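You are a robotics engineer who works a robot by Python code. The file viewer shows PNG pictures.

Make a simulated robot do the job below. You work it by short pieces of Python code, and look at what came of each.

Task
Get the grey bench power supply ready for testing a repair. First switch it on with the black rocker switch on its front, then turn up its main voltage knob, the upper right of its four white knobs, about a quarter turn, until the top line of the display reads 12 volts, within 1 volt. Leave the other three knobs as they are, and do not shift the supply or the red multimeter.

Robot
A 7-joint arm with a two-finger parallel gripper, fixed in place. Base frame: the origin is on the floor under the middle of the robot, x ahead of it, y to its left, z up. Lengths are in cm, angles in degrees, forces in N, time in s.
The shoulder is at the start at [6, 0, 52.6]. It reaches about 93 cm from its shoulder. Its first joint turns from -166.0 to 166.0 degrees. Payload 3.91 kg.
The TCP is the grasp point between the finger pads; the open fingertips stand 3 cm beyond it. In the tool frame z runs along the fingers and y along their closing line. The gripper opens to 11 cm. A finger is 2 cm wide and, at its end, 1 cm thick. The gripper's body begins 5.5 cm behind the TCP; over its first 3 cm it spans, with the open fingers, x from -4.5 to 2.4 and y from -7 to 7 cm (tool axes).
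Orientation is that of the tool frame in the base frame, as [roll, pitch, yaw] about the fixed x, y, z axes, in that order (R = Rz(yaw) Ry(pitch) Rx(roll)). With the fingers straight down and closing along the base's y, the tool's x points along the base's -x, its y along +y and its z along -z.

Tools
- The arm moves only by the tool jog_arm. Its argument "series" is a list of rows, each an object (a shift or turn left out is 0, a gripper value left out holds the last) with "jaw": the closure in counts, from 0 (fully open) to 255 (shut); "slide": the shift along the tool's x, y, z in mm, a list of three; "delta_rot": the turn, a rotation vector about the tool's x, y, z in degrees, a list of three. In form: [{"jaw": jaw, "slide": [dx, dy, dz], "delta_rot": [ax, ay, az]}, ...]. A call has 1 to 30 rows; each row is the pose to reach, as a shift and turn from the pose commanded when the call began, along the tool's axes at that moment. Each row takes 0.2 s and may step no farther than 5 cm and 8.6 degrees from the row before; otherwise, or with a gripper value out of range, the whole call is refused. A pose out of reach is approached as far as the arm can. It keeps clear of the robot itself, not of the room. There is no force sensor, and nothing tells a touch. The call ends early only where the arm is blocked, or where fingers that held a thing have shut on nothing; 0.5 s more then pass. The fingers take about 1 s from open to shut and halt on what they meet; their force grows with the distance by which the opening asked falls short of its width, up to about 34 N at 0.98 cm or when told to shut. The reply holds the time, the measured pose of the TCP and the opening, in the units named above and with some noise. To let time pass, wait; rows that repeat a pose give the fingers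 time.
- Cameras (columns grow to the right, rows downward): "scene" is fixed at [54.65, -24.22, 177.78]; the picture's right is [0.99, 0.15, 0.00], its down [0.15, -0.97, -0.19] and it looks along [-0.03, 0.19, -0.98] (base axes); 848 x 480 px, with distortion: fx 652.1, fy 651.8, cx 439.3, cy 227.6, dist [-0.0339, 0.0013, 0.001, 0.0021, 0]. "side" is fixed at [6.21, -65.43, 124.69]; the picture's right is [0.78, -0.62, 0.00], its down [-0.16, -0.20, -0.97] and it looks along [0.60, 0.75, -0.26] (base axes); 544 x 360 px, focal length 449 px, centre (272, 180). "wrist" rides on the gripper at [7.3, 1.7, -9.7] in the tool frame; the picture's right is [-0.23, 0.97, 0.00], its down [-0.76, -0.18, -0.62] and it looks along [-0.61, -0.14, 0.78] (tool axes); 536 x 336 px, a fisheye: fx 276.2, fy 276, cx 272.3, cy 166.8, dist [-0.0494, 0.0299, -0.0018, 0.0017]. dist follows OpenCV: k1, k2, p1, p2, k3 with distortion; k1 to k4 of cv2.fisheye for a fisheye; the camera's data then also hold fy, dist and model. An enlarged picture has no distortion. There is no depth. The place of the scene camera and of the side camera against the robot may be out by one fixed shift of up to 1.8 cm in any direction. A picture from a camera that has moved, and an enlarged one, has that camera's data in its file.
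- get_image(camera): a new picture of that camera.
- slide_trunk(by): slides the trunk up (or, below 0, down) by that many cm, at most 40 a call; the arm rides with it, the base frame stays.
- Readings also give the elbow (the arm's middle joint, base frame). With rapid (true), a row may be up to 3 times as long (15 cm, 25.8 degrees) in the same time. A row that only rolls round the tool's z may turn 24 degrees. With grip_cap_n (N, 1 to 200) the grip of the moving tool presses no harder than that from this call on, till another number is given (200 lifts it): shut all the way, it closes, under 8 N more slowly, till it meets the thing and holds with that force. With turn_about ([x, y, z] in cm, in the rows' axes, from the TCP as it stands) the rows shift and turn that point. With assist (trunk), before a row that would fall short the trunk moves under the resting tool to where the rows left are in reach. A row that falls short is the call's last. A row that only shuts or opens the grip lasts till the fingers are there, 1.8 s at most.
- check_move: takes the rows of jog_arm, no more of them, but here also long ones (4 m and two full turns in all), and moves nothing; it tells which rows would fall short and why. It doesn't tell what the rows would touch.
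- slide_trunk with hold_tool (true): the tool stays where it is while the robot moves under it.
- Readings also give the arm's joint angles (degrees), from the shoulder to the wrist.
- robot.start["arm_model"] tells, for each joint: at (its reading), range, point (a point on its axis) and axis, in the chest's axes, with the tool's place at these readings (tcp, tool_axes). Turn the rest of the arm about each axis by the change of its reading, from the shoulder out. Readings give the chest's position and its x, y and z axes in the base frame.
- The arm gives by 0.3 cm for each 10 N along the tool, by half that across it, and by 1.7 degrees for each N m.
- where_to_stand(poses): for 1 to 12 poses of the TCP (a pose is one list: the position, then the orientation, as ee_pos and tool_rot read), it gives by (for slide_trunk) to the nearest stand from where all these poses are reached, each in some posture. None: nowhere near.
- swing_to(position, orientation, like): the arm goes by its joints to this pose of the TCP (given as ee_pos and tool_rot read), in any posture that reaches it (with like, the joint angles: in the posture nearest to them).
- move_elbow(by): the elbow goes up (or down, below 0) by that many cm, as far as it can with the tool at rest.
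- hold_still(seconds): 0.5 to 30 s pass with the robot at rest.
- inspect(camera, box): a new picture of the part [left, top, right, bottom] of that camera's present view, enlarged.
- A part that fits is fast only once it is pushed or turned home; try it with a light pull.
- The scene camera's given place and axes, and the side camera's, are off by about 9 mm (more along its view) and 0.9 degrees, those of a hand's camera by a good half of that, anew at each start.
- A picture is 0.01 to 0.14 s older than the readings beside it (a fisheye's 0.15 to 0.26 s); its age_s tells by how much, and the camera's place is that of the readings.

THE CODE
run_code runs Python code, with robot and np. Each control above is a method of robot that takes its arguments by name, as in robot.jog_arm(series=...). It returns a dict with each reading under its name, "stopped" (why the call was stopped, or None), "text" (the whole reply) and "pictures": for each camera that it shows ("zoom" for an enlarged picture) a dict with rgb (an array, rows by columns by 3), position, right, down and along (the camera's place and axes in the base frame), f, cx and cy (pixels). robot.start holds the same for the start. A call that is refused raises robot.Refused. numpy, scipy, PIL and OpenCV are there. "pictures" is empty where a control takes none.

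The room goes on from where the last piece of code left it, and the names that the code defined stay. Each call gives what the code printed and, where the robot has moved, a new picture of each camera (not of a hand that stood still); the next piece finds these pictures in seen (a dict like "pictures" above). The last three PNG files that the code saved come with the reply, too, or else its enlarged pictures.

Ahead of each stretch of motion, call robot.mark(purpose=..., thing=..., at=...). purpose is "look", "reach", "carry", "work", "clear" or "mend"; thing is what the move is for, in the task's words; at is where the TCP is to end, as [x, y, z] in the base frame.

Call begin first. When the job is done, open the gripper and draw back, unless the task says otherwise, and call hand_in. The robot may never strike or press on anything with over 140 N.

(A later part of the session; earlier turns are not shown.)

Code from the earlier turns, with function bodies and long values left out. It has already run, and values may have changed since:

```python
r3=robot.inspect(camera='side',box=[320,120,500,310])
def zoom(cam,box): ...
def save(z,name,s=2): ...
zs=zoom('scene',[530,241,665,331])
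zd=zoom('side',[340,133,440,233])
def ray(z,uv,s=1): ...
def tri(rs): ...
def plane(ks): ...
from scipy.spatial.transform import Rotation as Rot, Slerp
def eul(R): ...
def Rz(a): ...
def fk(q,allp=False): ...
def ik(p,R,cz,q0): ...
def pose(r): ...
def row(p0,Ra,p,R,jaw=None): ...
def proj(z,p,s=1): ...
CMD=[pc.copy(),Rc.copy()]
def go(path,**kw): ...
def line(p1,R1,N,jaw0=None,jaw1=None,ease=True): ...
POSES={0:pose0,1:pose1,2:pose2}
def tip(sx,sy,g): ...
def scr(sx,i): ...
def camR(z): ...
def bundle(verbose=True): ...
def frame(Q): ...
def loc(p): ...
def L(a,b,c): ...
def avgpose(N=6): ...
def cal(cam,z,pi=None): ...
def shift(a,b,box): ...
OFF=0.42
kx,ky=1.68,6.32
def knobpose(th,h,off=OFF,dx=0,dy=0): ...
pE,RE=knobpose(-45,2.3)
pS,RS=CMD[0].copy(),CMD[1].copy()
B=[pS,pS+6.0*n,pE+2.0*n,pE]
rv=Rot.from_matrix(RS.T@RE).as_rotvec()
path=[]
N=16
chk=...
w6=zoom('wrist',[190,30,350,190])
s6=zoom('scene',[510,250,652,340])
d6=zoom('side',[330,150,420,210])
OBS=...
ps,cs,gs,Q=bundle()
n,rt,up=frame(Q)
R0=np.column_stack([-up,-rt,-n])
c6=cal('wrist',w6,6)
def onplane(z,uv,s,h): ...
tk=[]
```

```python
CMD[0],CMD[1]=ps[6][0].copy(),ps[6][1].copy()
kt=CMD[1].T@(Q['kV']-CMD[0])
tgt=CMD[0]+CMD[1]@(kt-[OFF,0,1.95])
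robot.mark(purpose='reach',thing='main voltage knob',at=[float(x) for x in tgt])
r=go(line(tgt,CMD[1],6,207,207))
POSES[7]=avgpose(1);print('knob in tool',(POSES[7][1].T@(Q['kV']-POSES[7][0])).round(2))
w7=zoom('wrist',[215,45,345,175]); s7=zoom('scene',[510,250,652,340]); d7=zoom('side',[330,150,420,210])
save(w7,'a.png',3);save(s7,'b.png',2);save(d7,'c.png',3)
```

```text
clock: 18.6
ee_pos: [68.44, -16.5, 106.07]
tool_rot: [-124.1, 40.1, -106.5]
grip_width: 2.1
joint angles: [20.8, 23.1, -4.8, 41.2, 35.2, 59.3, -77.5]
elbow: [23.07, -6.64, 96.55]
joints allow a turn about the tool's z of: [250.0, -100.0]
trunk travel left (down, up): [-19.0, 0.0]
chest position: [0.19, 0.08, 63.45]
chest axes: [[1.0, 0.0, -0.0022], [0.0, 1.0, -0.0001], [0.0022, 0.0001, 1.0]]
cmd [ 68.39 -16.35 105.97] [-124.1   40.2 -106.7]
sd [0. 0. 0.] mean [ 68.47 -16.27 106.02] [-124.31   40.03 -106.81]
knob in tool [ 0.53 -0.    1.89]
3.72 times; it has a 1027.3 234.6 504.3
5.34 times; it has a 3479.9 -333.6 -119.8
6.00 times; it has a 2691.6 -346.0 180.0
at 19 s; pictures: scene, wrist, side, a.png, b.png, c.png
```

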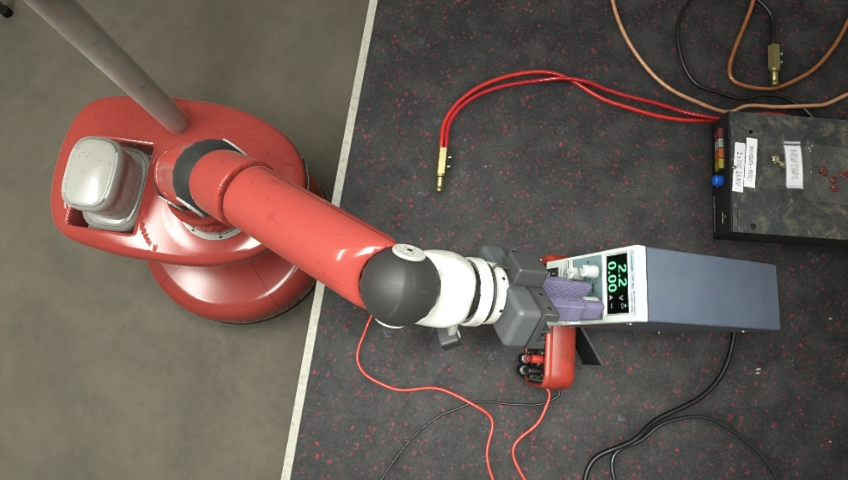

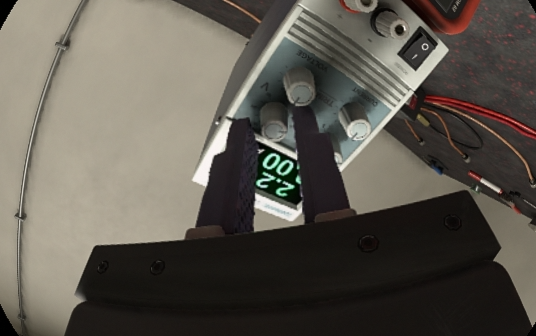

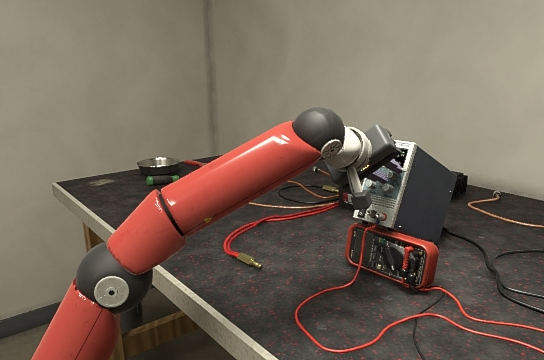

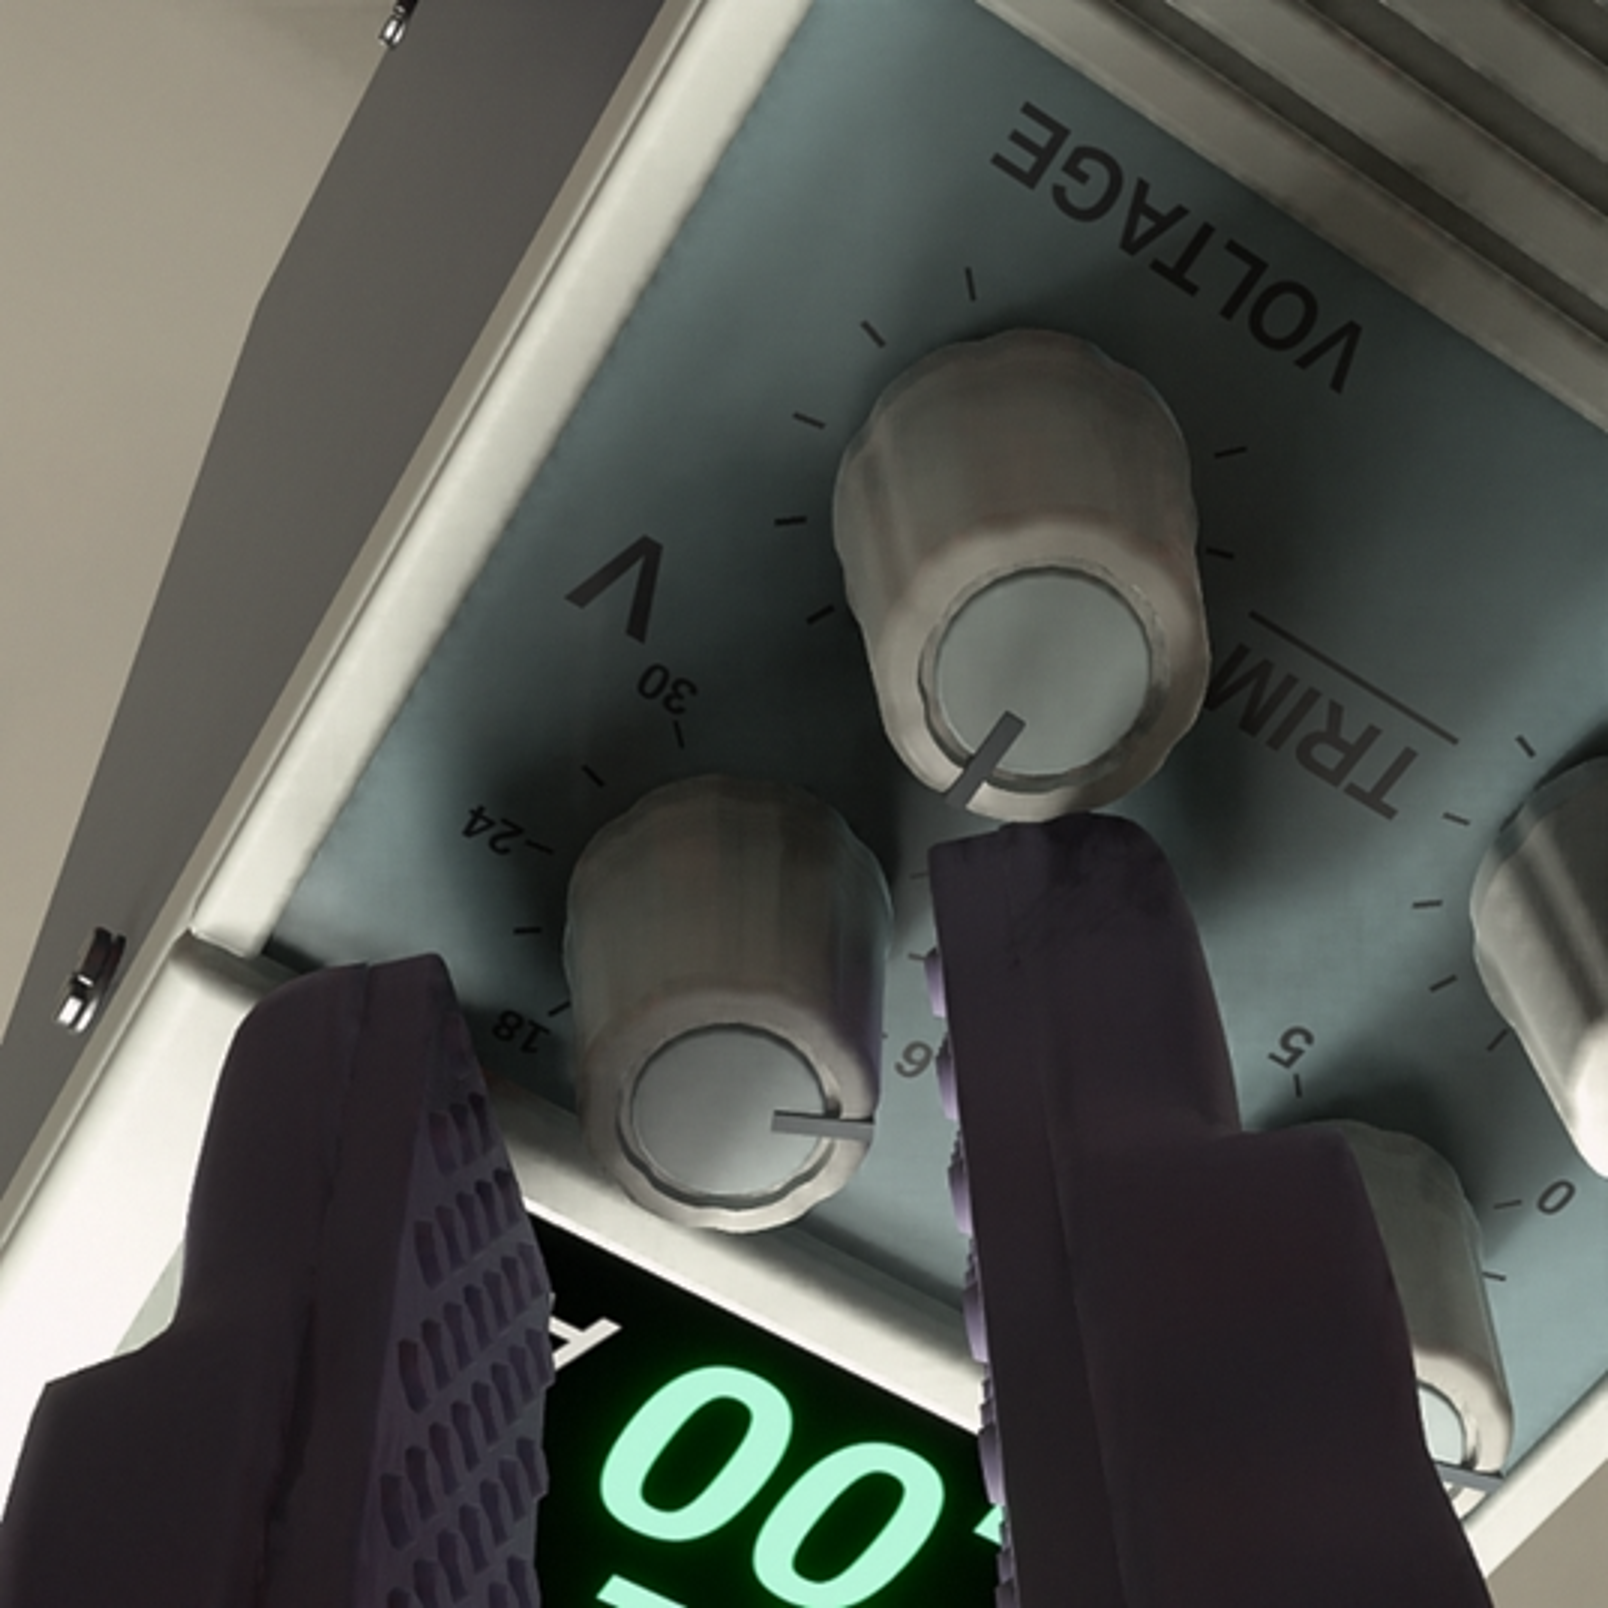

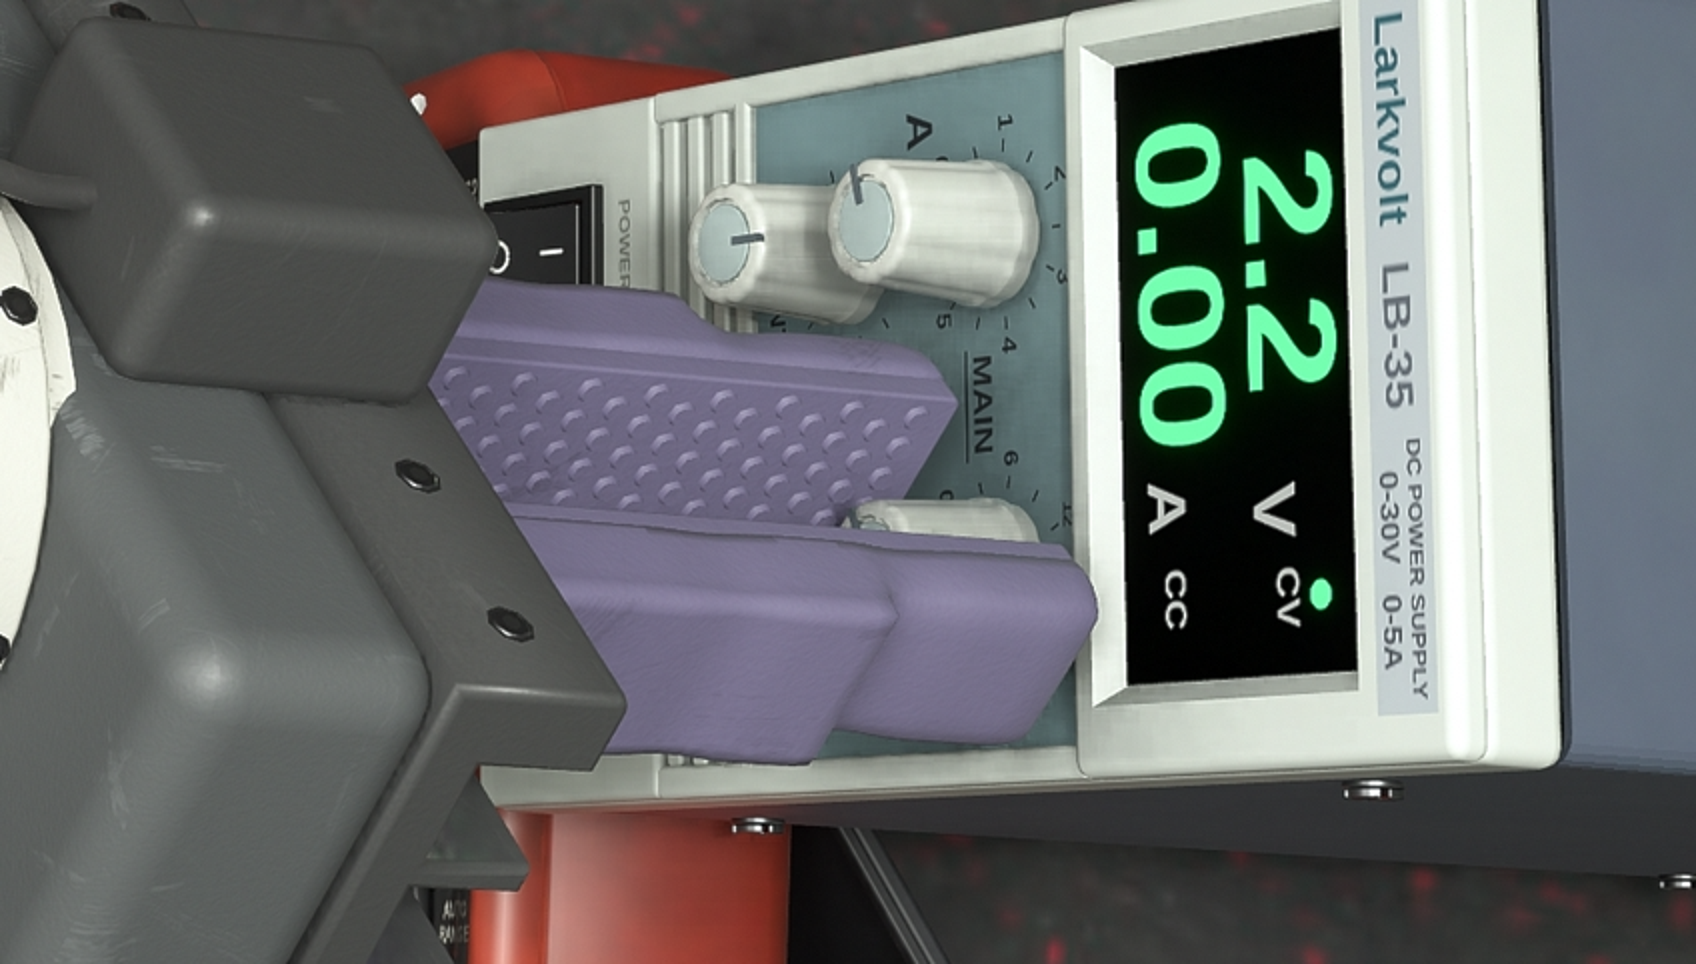

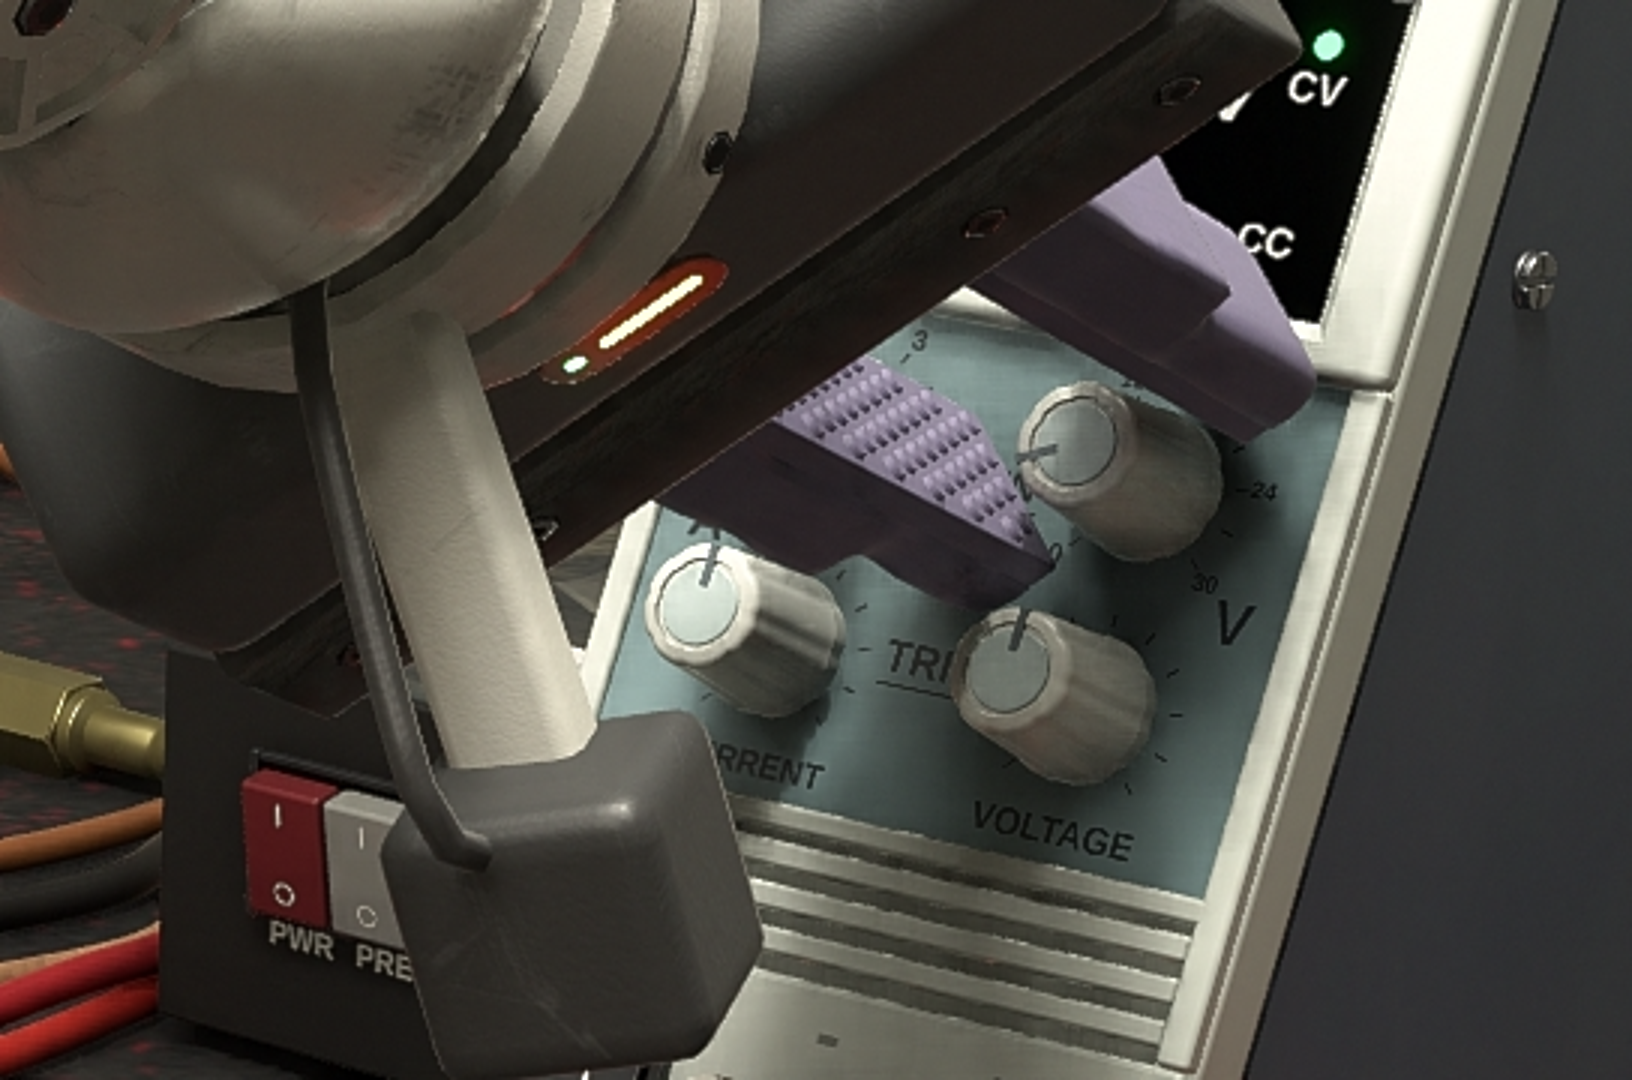

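```python
for k,uv in {'kV':(730,1110),'tV':(1043,671),'lV':(622,582),'n24':(493,829),'n5':(1292,1048)}.items(): OBS.append(('wrist',w7,3,uv,k,7))
OBS+=[('wrist',w7,3,(440,953),tip(1,-1,'d'),7),('wrist',w7,3,(928,846),tip(1,1,'d'),7),
('scene',s7,2,(958,404),tip(-1,1,'d'),7),('scene',s7,2,(1064,545),tip(-1,-1,'d'),7),
('scene',s7,2,(418,476),scr(-1,1),7),('scene',s7,2,(511,624),scr(-1,0),7),
('side',d7,3,(1055,568),tip(1,1,'d'),7),('side',d7,3,(977,416),tip(-1,1,'d'),7),('side',d7,3,(1244,446),tip(1,-1,'d'),7),
('side',d7,3,(1178,91),scr(1,0),7),('side',d7,3,(986,223),scr(1,1),7)]
ps,cs,gs,Q=bundle();n,rt,up=frame(Q)
for k in ('kV','tV','kA'): print(k,'in tool',(ps[7][1].T@(Q[k]-ps[7][0])).round(2))
print(ps[7][1].T@-n)
```

```text
cost 40.393983070922474 351 [-0.88 -0.59  0.03 -0.04  1.   -0.   -1.07  0.72  0.68 -0.32 -0.39  0.7
  0.08 -0.18  0.01  0.08 -0.24  0.21 -0.76  0.05  0.27  0.96  0.1   2.34
  2.52  4.6  -6.44  2.84  2.84  2.48  2.08]
big side ((338, 562), ('tip', 1, 1, 'open'), 0) [-1.3  2.8]
I [ 67.41 -12.61  97.71] [0.04 0.03 0.03]
kV [ 70.08 -16.41 104.85] [0.04 0.04 0.03]
kV in tool [0.42 0.08 1.96]
tV in tool [2.13 1.76 1.95]
kA in tool [-2.11  2.64  1.98]
[-1.50901800e-03  1.59509003e-04  9.99998849e-01]
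at 19 s; pictures: none, as the robot has not moved
```

```python
CMD[0],CMD[1]=ps[7][0].copy(),ps[7][1].copy()
tgt=CMD[0]+CMD[1]@[0,0.07,0]
robot.mark(purpose='work',thing='main voltage knob',at=[float(x) for x in tgt])
r=go([(tgt,CMD[1],207),(tgt,CMD[1],255)],grip_cap_n=8)
POSES[8]=avgpose(1);print('knob in tool',(POSES[8][1].T@(Q['kV']-POSES[8][0])).round(2))
w8=zoom('wrist',[215,45,345,175]); s8=zoom('scene',[510,250,652,340]); d8=zoom('side',[330,150,420,210])
print('shift px',shift(s6,s8,(680,10,800,400)))
save(w8,'a.png',3);save(s8,'b.png',1);save(d8,'c.png',2)
```

```text
clock: 19.4
ee_pos: [68.41, -16.45, 106.02]
tool_rot: [-124.1, 40.1, -106.5]
grip_width: 1.45
joint angles: [20.8, 22.8, -4.7, 41.7, 35.2, 59.1, -77.7]
elbow: [22.66, -6.84, 96.55]
joints allow a turn about the tool's z of: [250.0, -100.0]
trunk travel left (down, up): [-19.0, 0.0]
chest position: [0.21, -0.04, 63.49]
chest axes: [[1.0, 0.0, -0.0024], [0.0, 1.0, 0.0], [0.0024, 0.0, 1.0]]
cmd [ 68.42 -16.32 105.97] [-124.3   40.1 -106.8]
sd [0. 0. 0.] mean [ 68.44 -16.21 105.96] [-124.3    40.01 -106.78]
knob in tool [ 0.51 -0.06  1.93]
3.72 times; it has a 1027.3 234.6 504.3
5.34 times; it has a 3479.9 -333.6 -119.8
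6.00 times; it has a 2691.6 -346.0 180.0
shift px [-1.67  2.95]
at 19 s; pictures: scene, wrist, side, a.png, b.png, c.png
```

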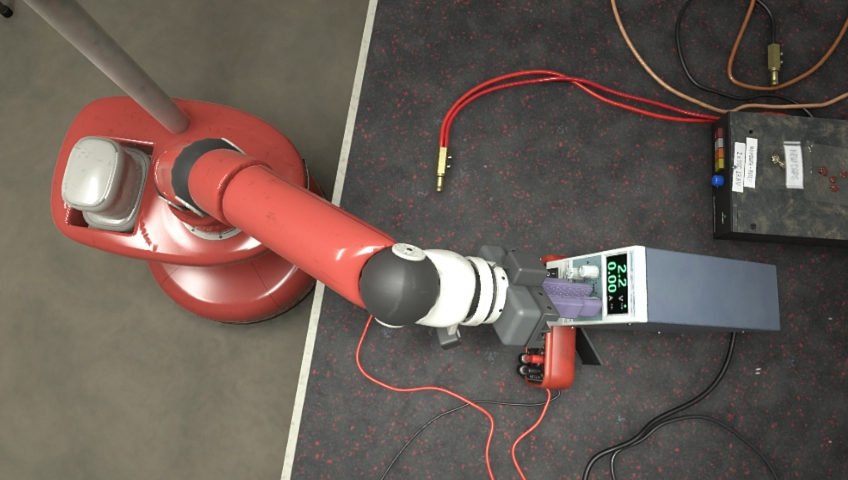

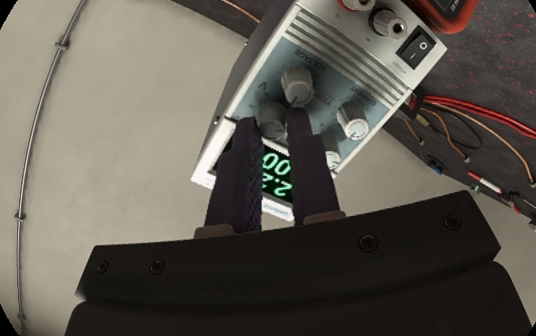

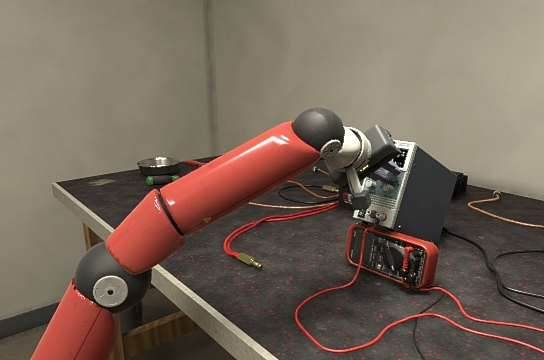

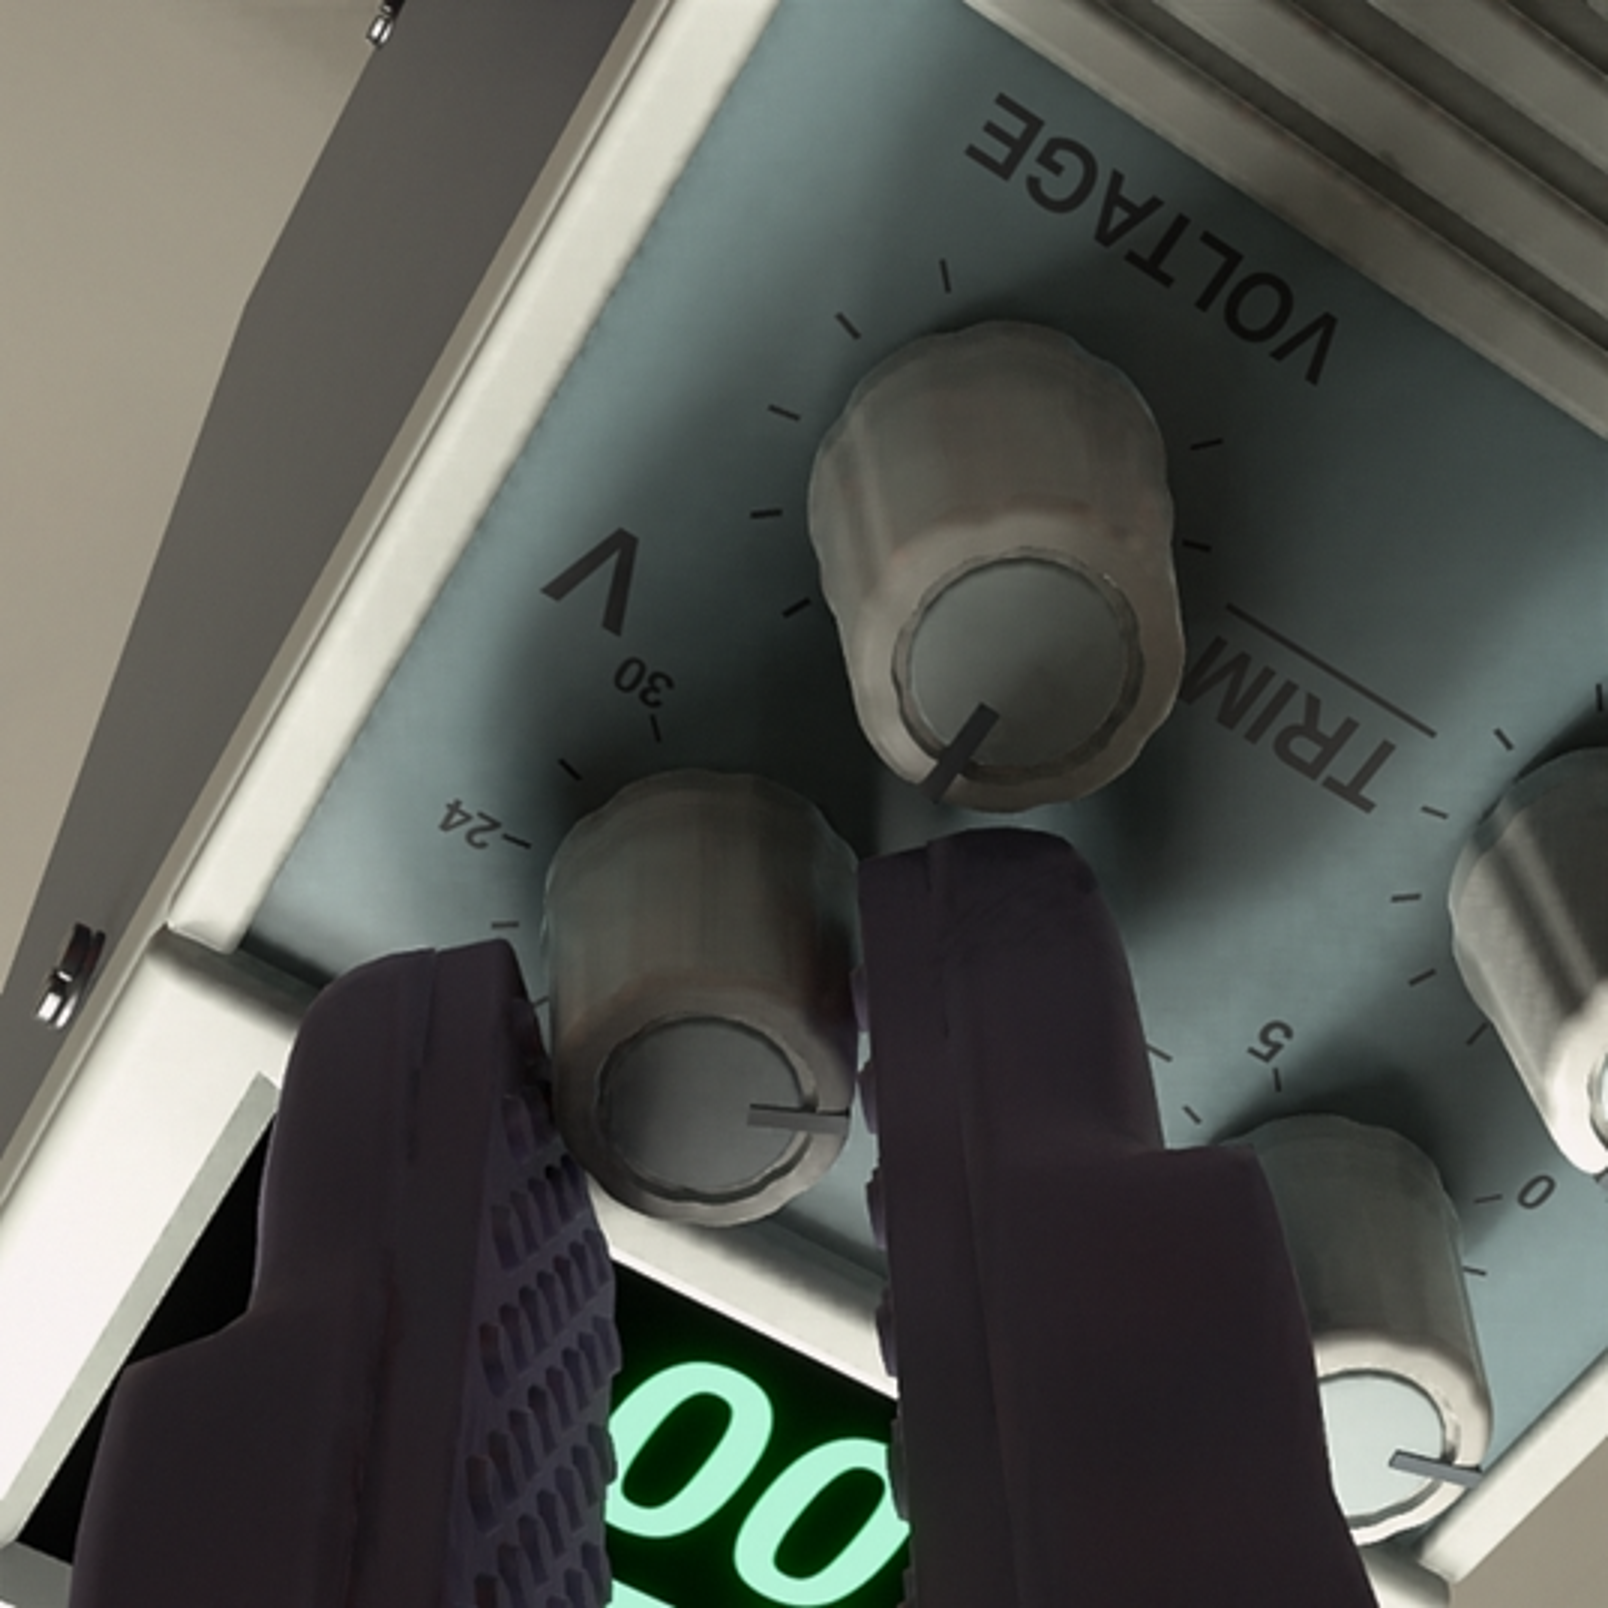

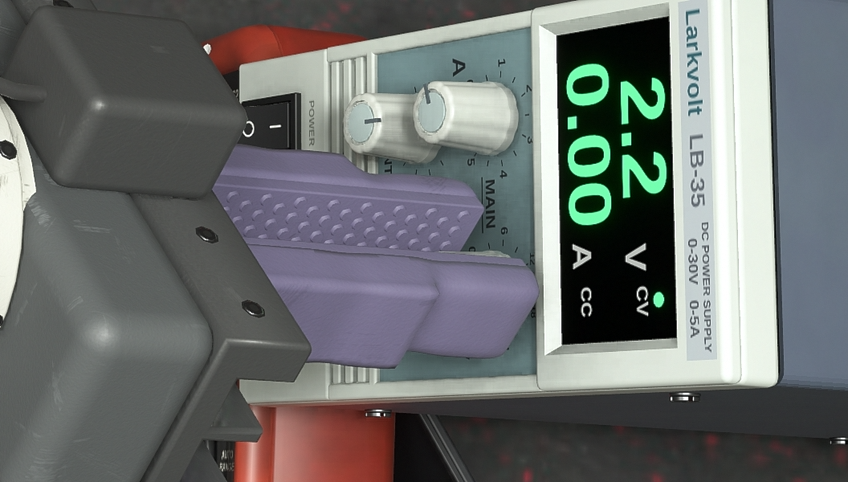

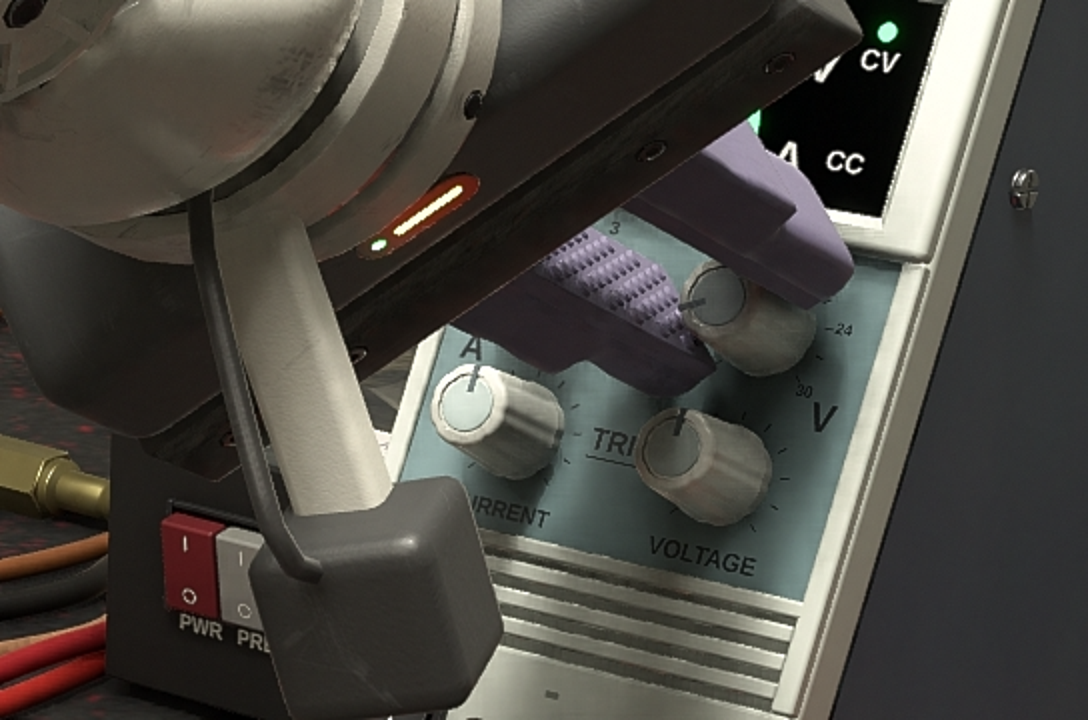

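```python
def turn(a,N):
    rows=[{'delta_rot':[0,0,float(a*(1-np.cos(np.pi*i/N))/2)]} for i in range(1,N+1)]
    c=np.array([0.43,0,2.5]);R1=CMD[1]@Rz(a);p1=CMD[0]+CMD[1]@c-R1@c
    robot.mark(purpose='work',thing='main voltage knob',at=[float(x) for x in p1])
    r=robot.jog_arm(series=rows,turn_about=[float(x) for x in c]);print(r['text']);CMD[0],CMD[1]=p1,R1;return r
r=turn(88,18)
POSES[9]=avgpose(1);print('knob in tool',(POSES[9][1].T@(Q['kV']-POSES[9][0])).round(2))
w9=zoom('wrist',[215,45,345,175]); s9=zoom('scene',[510,250,652,340]); d9=zoom('side',[340,133,440,233])
print('shift px',shift(s6,s9,(680,10,800,400)))
save(w9,'a.png',2);save(s9,'b.png',1);save(d9,'c.png',2)
```

```text
clock: 23.4
ee_pos: [68.39, -16.97, 106.0]
tool_rot: [124.9, 41.2, 121.2]
grip_width: 1.46
joint angles: [17.1, 23.9, -13.5, 40.4, 41.0, 60.9, 8.6]
elbow: [23.43, -6.47, 96.2]
joints allow a turn about the tool's z of: [170.0, -190.0]
trunk travel left (down, up): [-19.0, 0.0]
chest position: [0.21, -0.06, 63.48]
chest axes: [[1.0, 0.0, -0.0023], [0.0, 1.0, 0.0004], [0.0023, -0.0004, 1.0]]
sd [0. 0. 0.] mean [ 68.35 -16.82 105.94] [124.78  40.96 121.34]
knob in tool [ 0.31 -0.01  2.06]
3.72 times; it has a 1027.3 234.6 504.3
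5.34 times; it has a 3479.9 -333.6 -119.8
3.60 times; it has a 1614.9 -152.8 169.2
shift px [-1.64 -0.98]
at 23 s; pictures: scene, wrist, side, a.png, b.png, c.png
```

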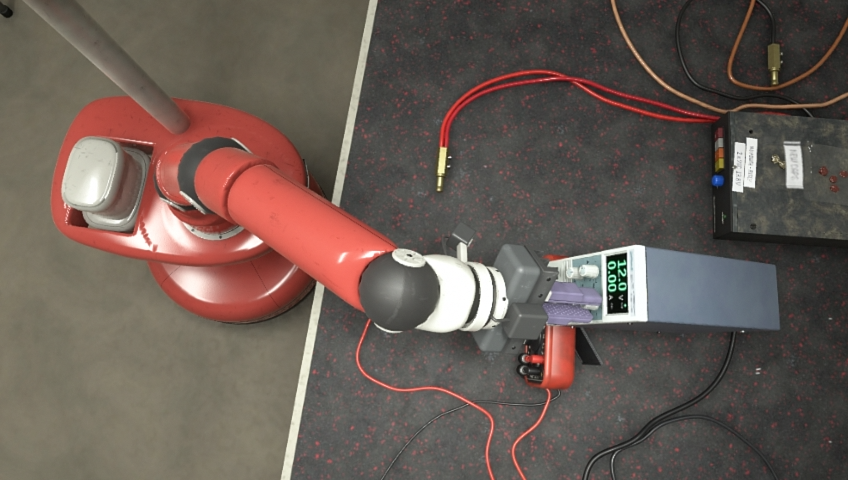

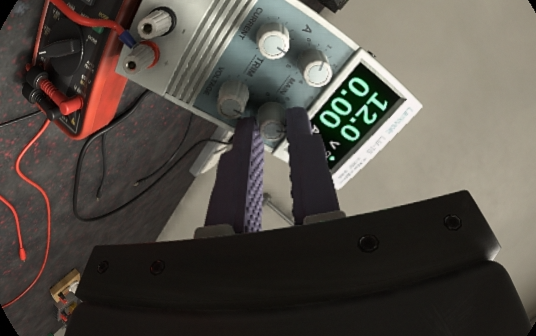

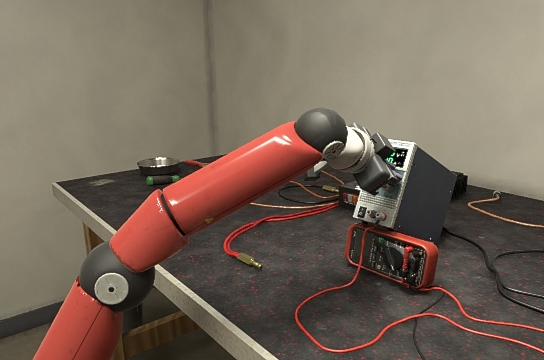

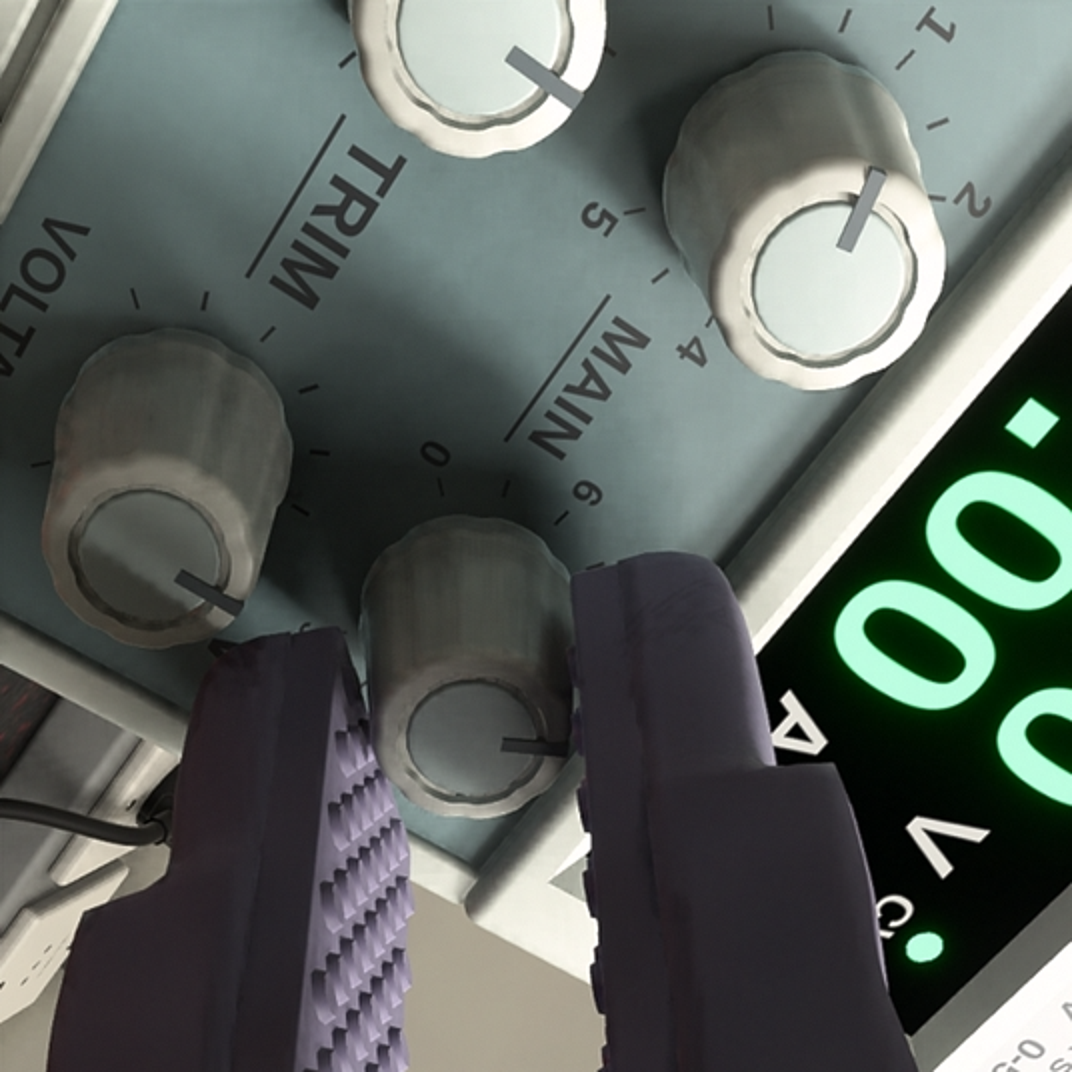

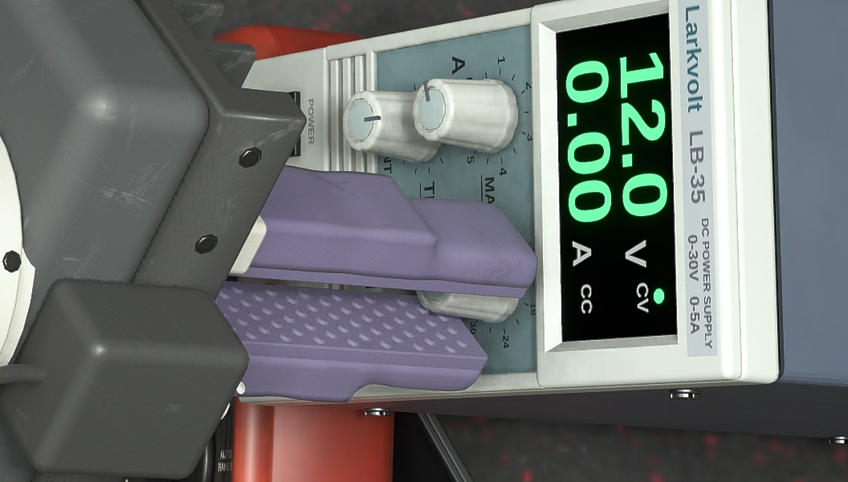

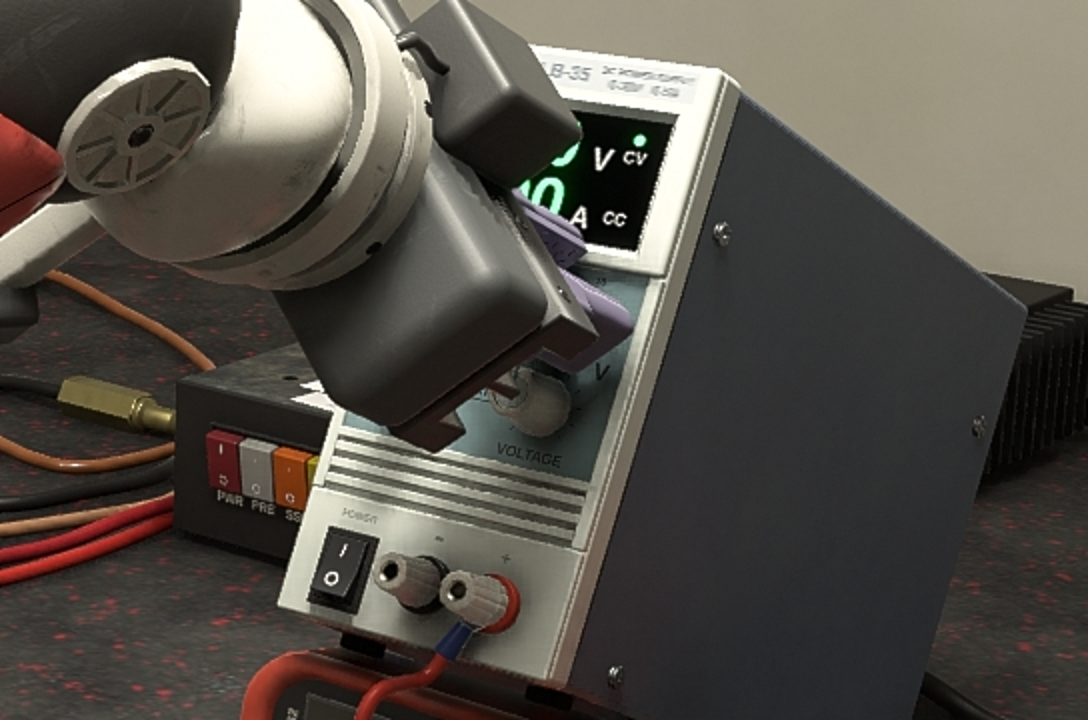

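```python
tgt=CMD[0]-12*CMD[1][:,2]
robot.mark(purpose='clear',thing='main voltage knob',at=[float(x) for x in tgt])
r=go([(CMD[0].copy(),CMD[1],200)])
if r['grip_width']>2.0:
    p0=CMD[0].copy()
    path=[(p,R,200 if np.linalg.norm(p-p0)<4.5 else 0) for p,R,_ in line(tgt,CMD[1],12)]
    r=go(path,grip_cap_n=200)
sE=zoom('scene',[530,241,665,331]); dE=zoom('side',[340,133,440,233]); dE2=zoom('side',[320,120,500,310])
print('supply px',shift(zs,sE,(590,30,700,440)),shift(zd,dE,(330,60,520,350)),'meter px',shift(r3['pictures']['zoom'],dE2,(175,215,345,320)))
save(sE,'a.png',2);save(dE,'b.png',3);save(dE2,'c.png',2)
```

```text
clock: 23.9
ee_pos: [68.38, -16.9, 105.97]
tool_rot: [124.4, 41.3, 121.0]
grip_width: 2.35
joint angles: [17.0, 23.4, -13.4, 41.4, 41.2, 60.0, 8.2]
elbow: [23.2, -6.12, 96.24]
joints allow a turn about the tool's z of: [170.0, -190.0]
trunk travel left (down, up): [-19.0, 0.0]
chest position: [0.2, -0.03, 63.48]
chest axes: [[1.0, 0.0003, -0.0023], [-0.0003, 1.0, -0.0001], [0.0023, 0.0001, 1.0]]
cmd [ 68.49 -16.91 105.97] [124.7  40.9 121.3]
clock: 26.6
ee_pos: [57.61, -18.34, 111.08]
tool_rot: [124.5, 41.2, 121.1]
grip_width: 10.98
joint angles: [22.0, 11.0, -13.8, 49.7, 43.0, 67.2, 5.1]
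elbow: [15.74, -4.99, 99.67]
joints allow a turn about the tool's z of: [170.0, -180.0]
trunk travel left (down, up): [-19.0, 0.0]
chest position: [0.07, 0.01, 63.63]
chest axes: [[1.0, 0.0, -0.0014], [0.0, 1.0, -0.0001], [0.0014, 0.0001, 1.0]]
cmd [ 57.74 -18.22 111.15] [124.7  40.9 121.3]
5.34 times; it has a 3479.9 -421.7 -71.4
3.60 times; it has a 1614.9 -152.8 169.2
1.89 times; it has a 850.0 28.6 113.7
supply px [-1.6 -1. ] [-0.25  0.06] meter px [-0.13  0.15]
at 27 s; pictures: scene, wrist, side, a.png, b.png, c.png
```

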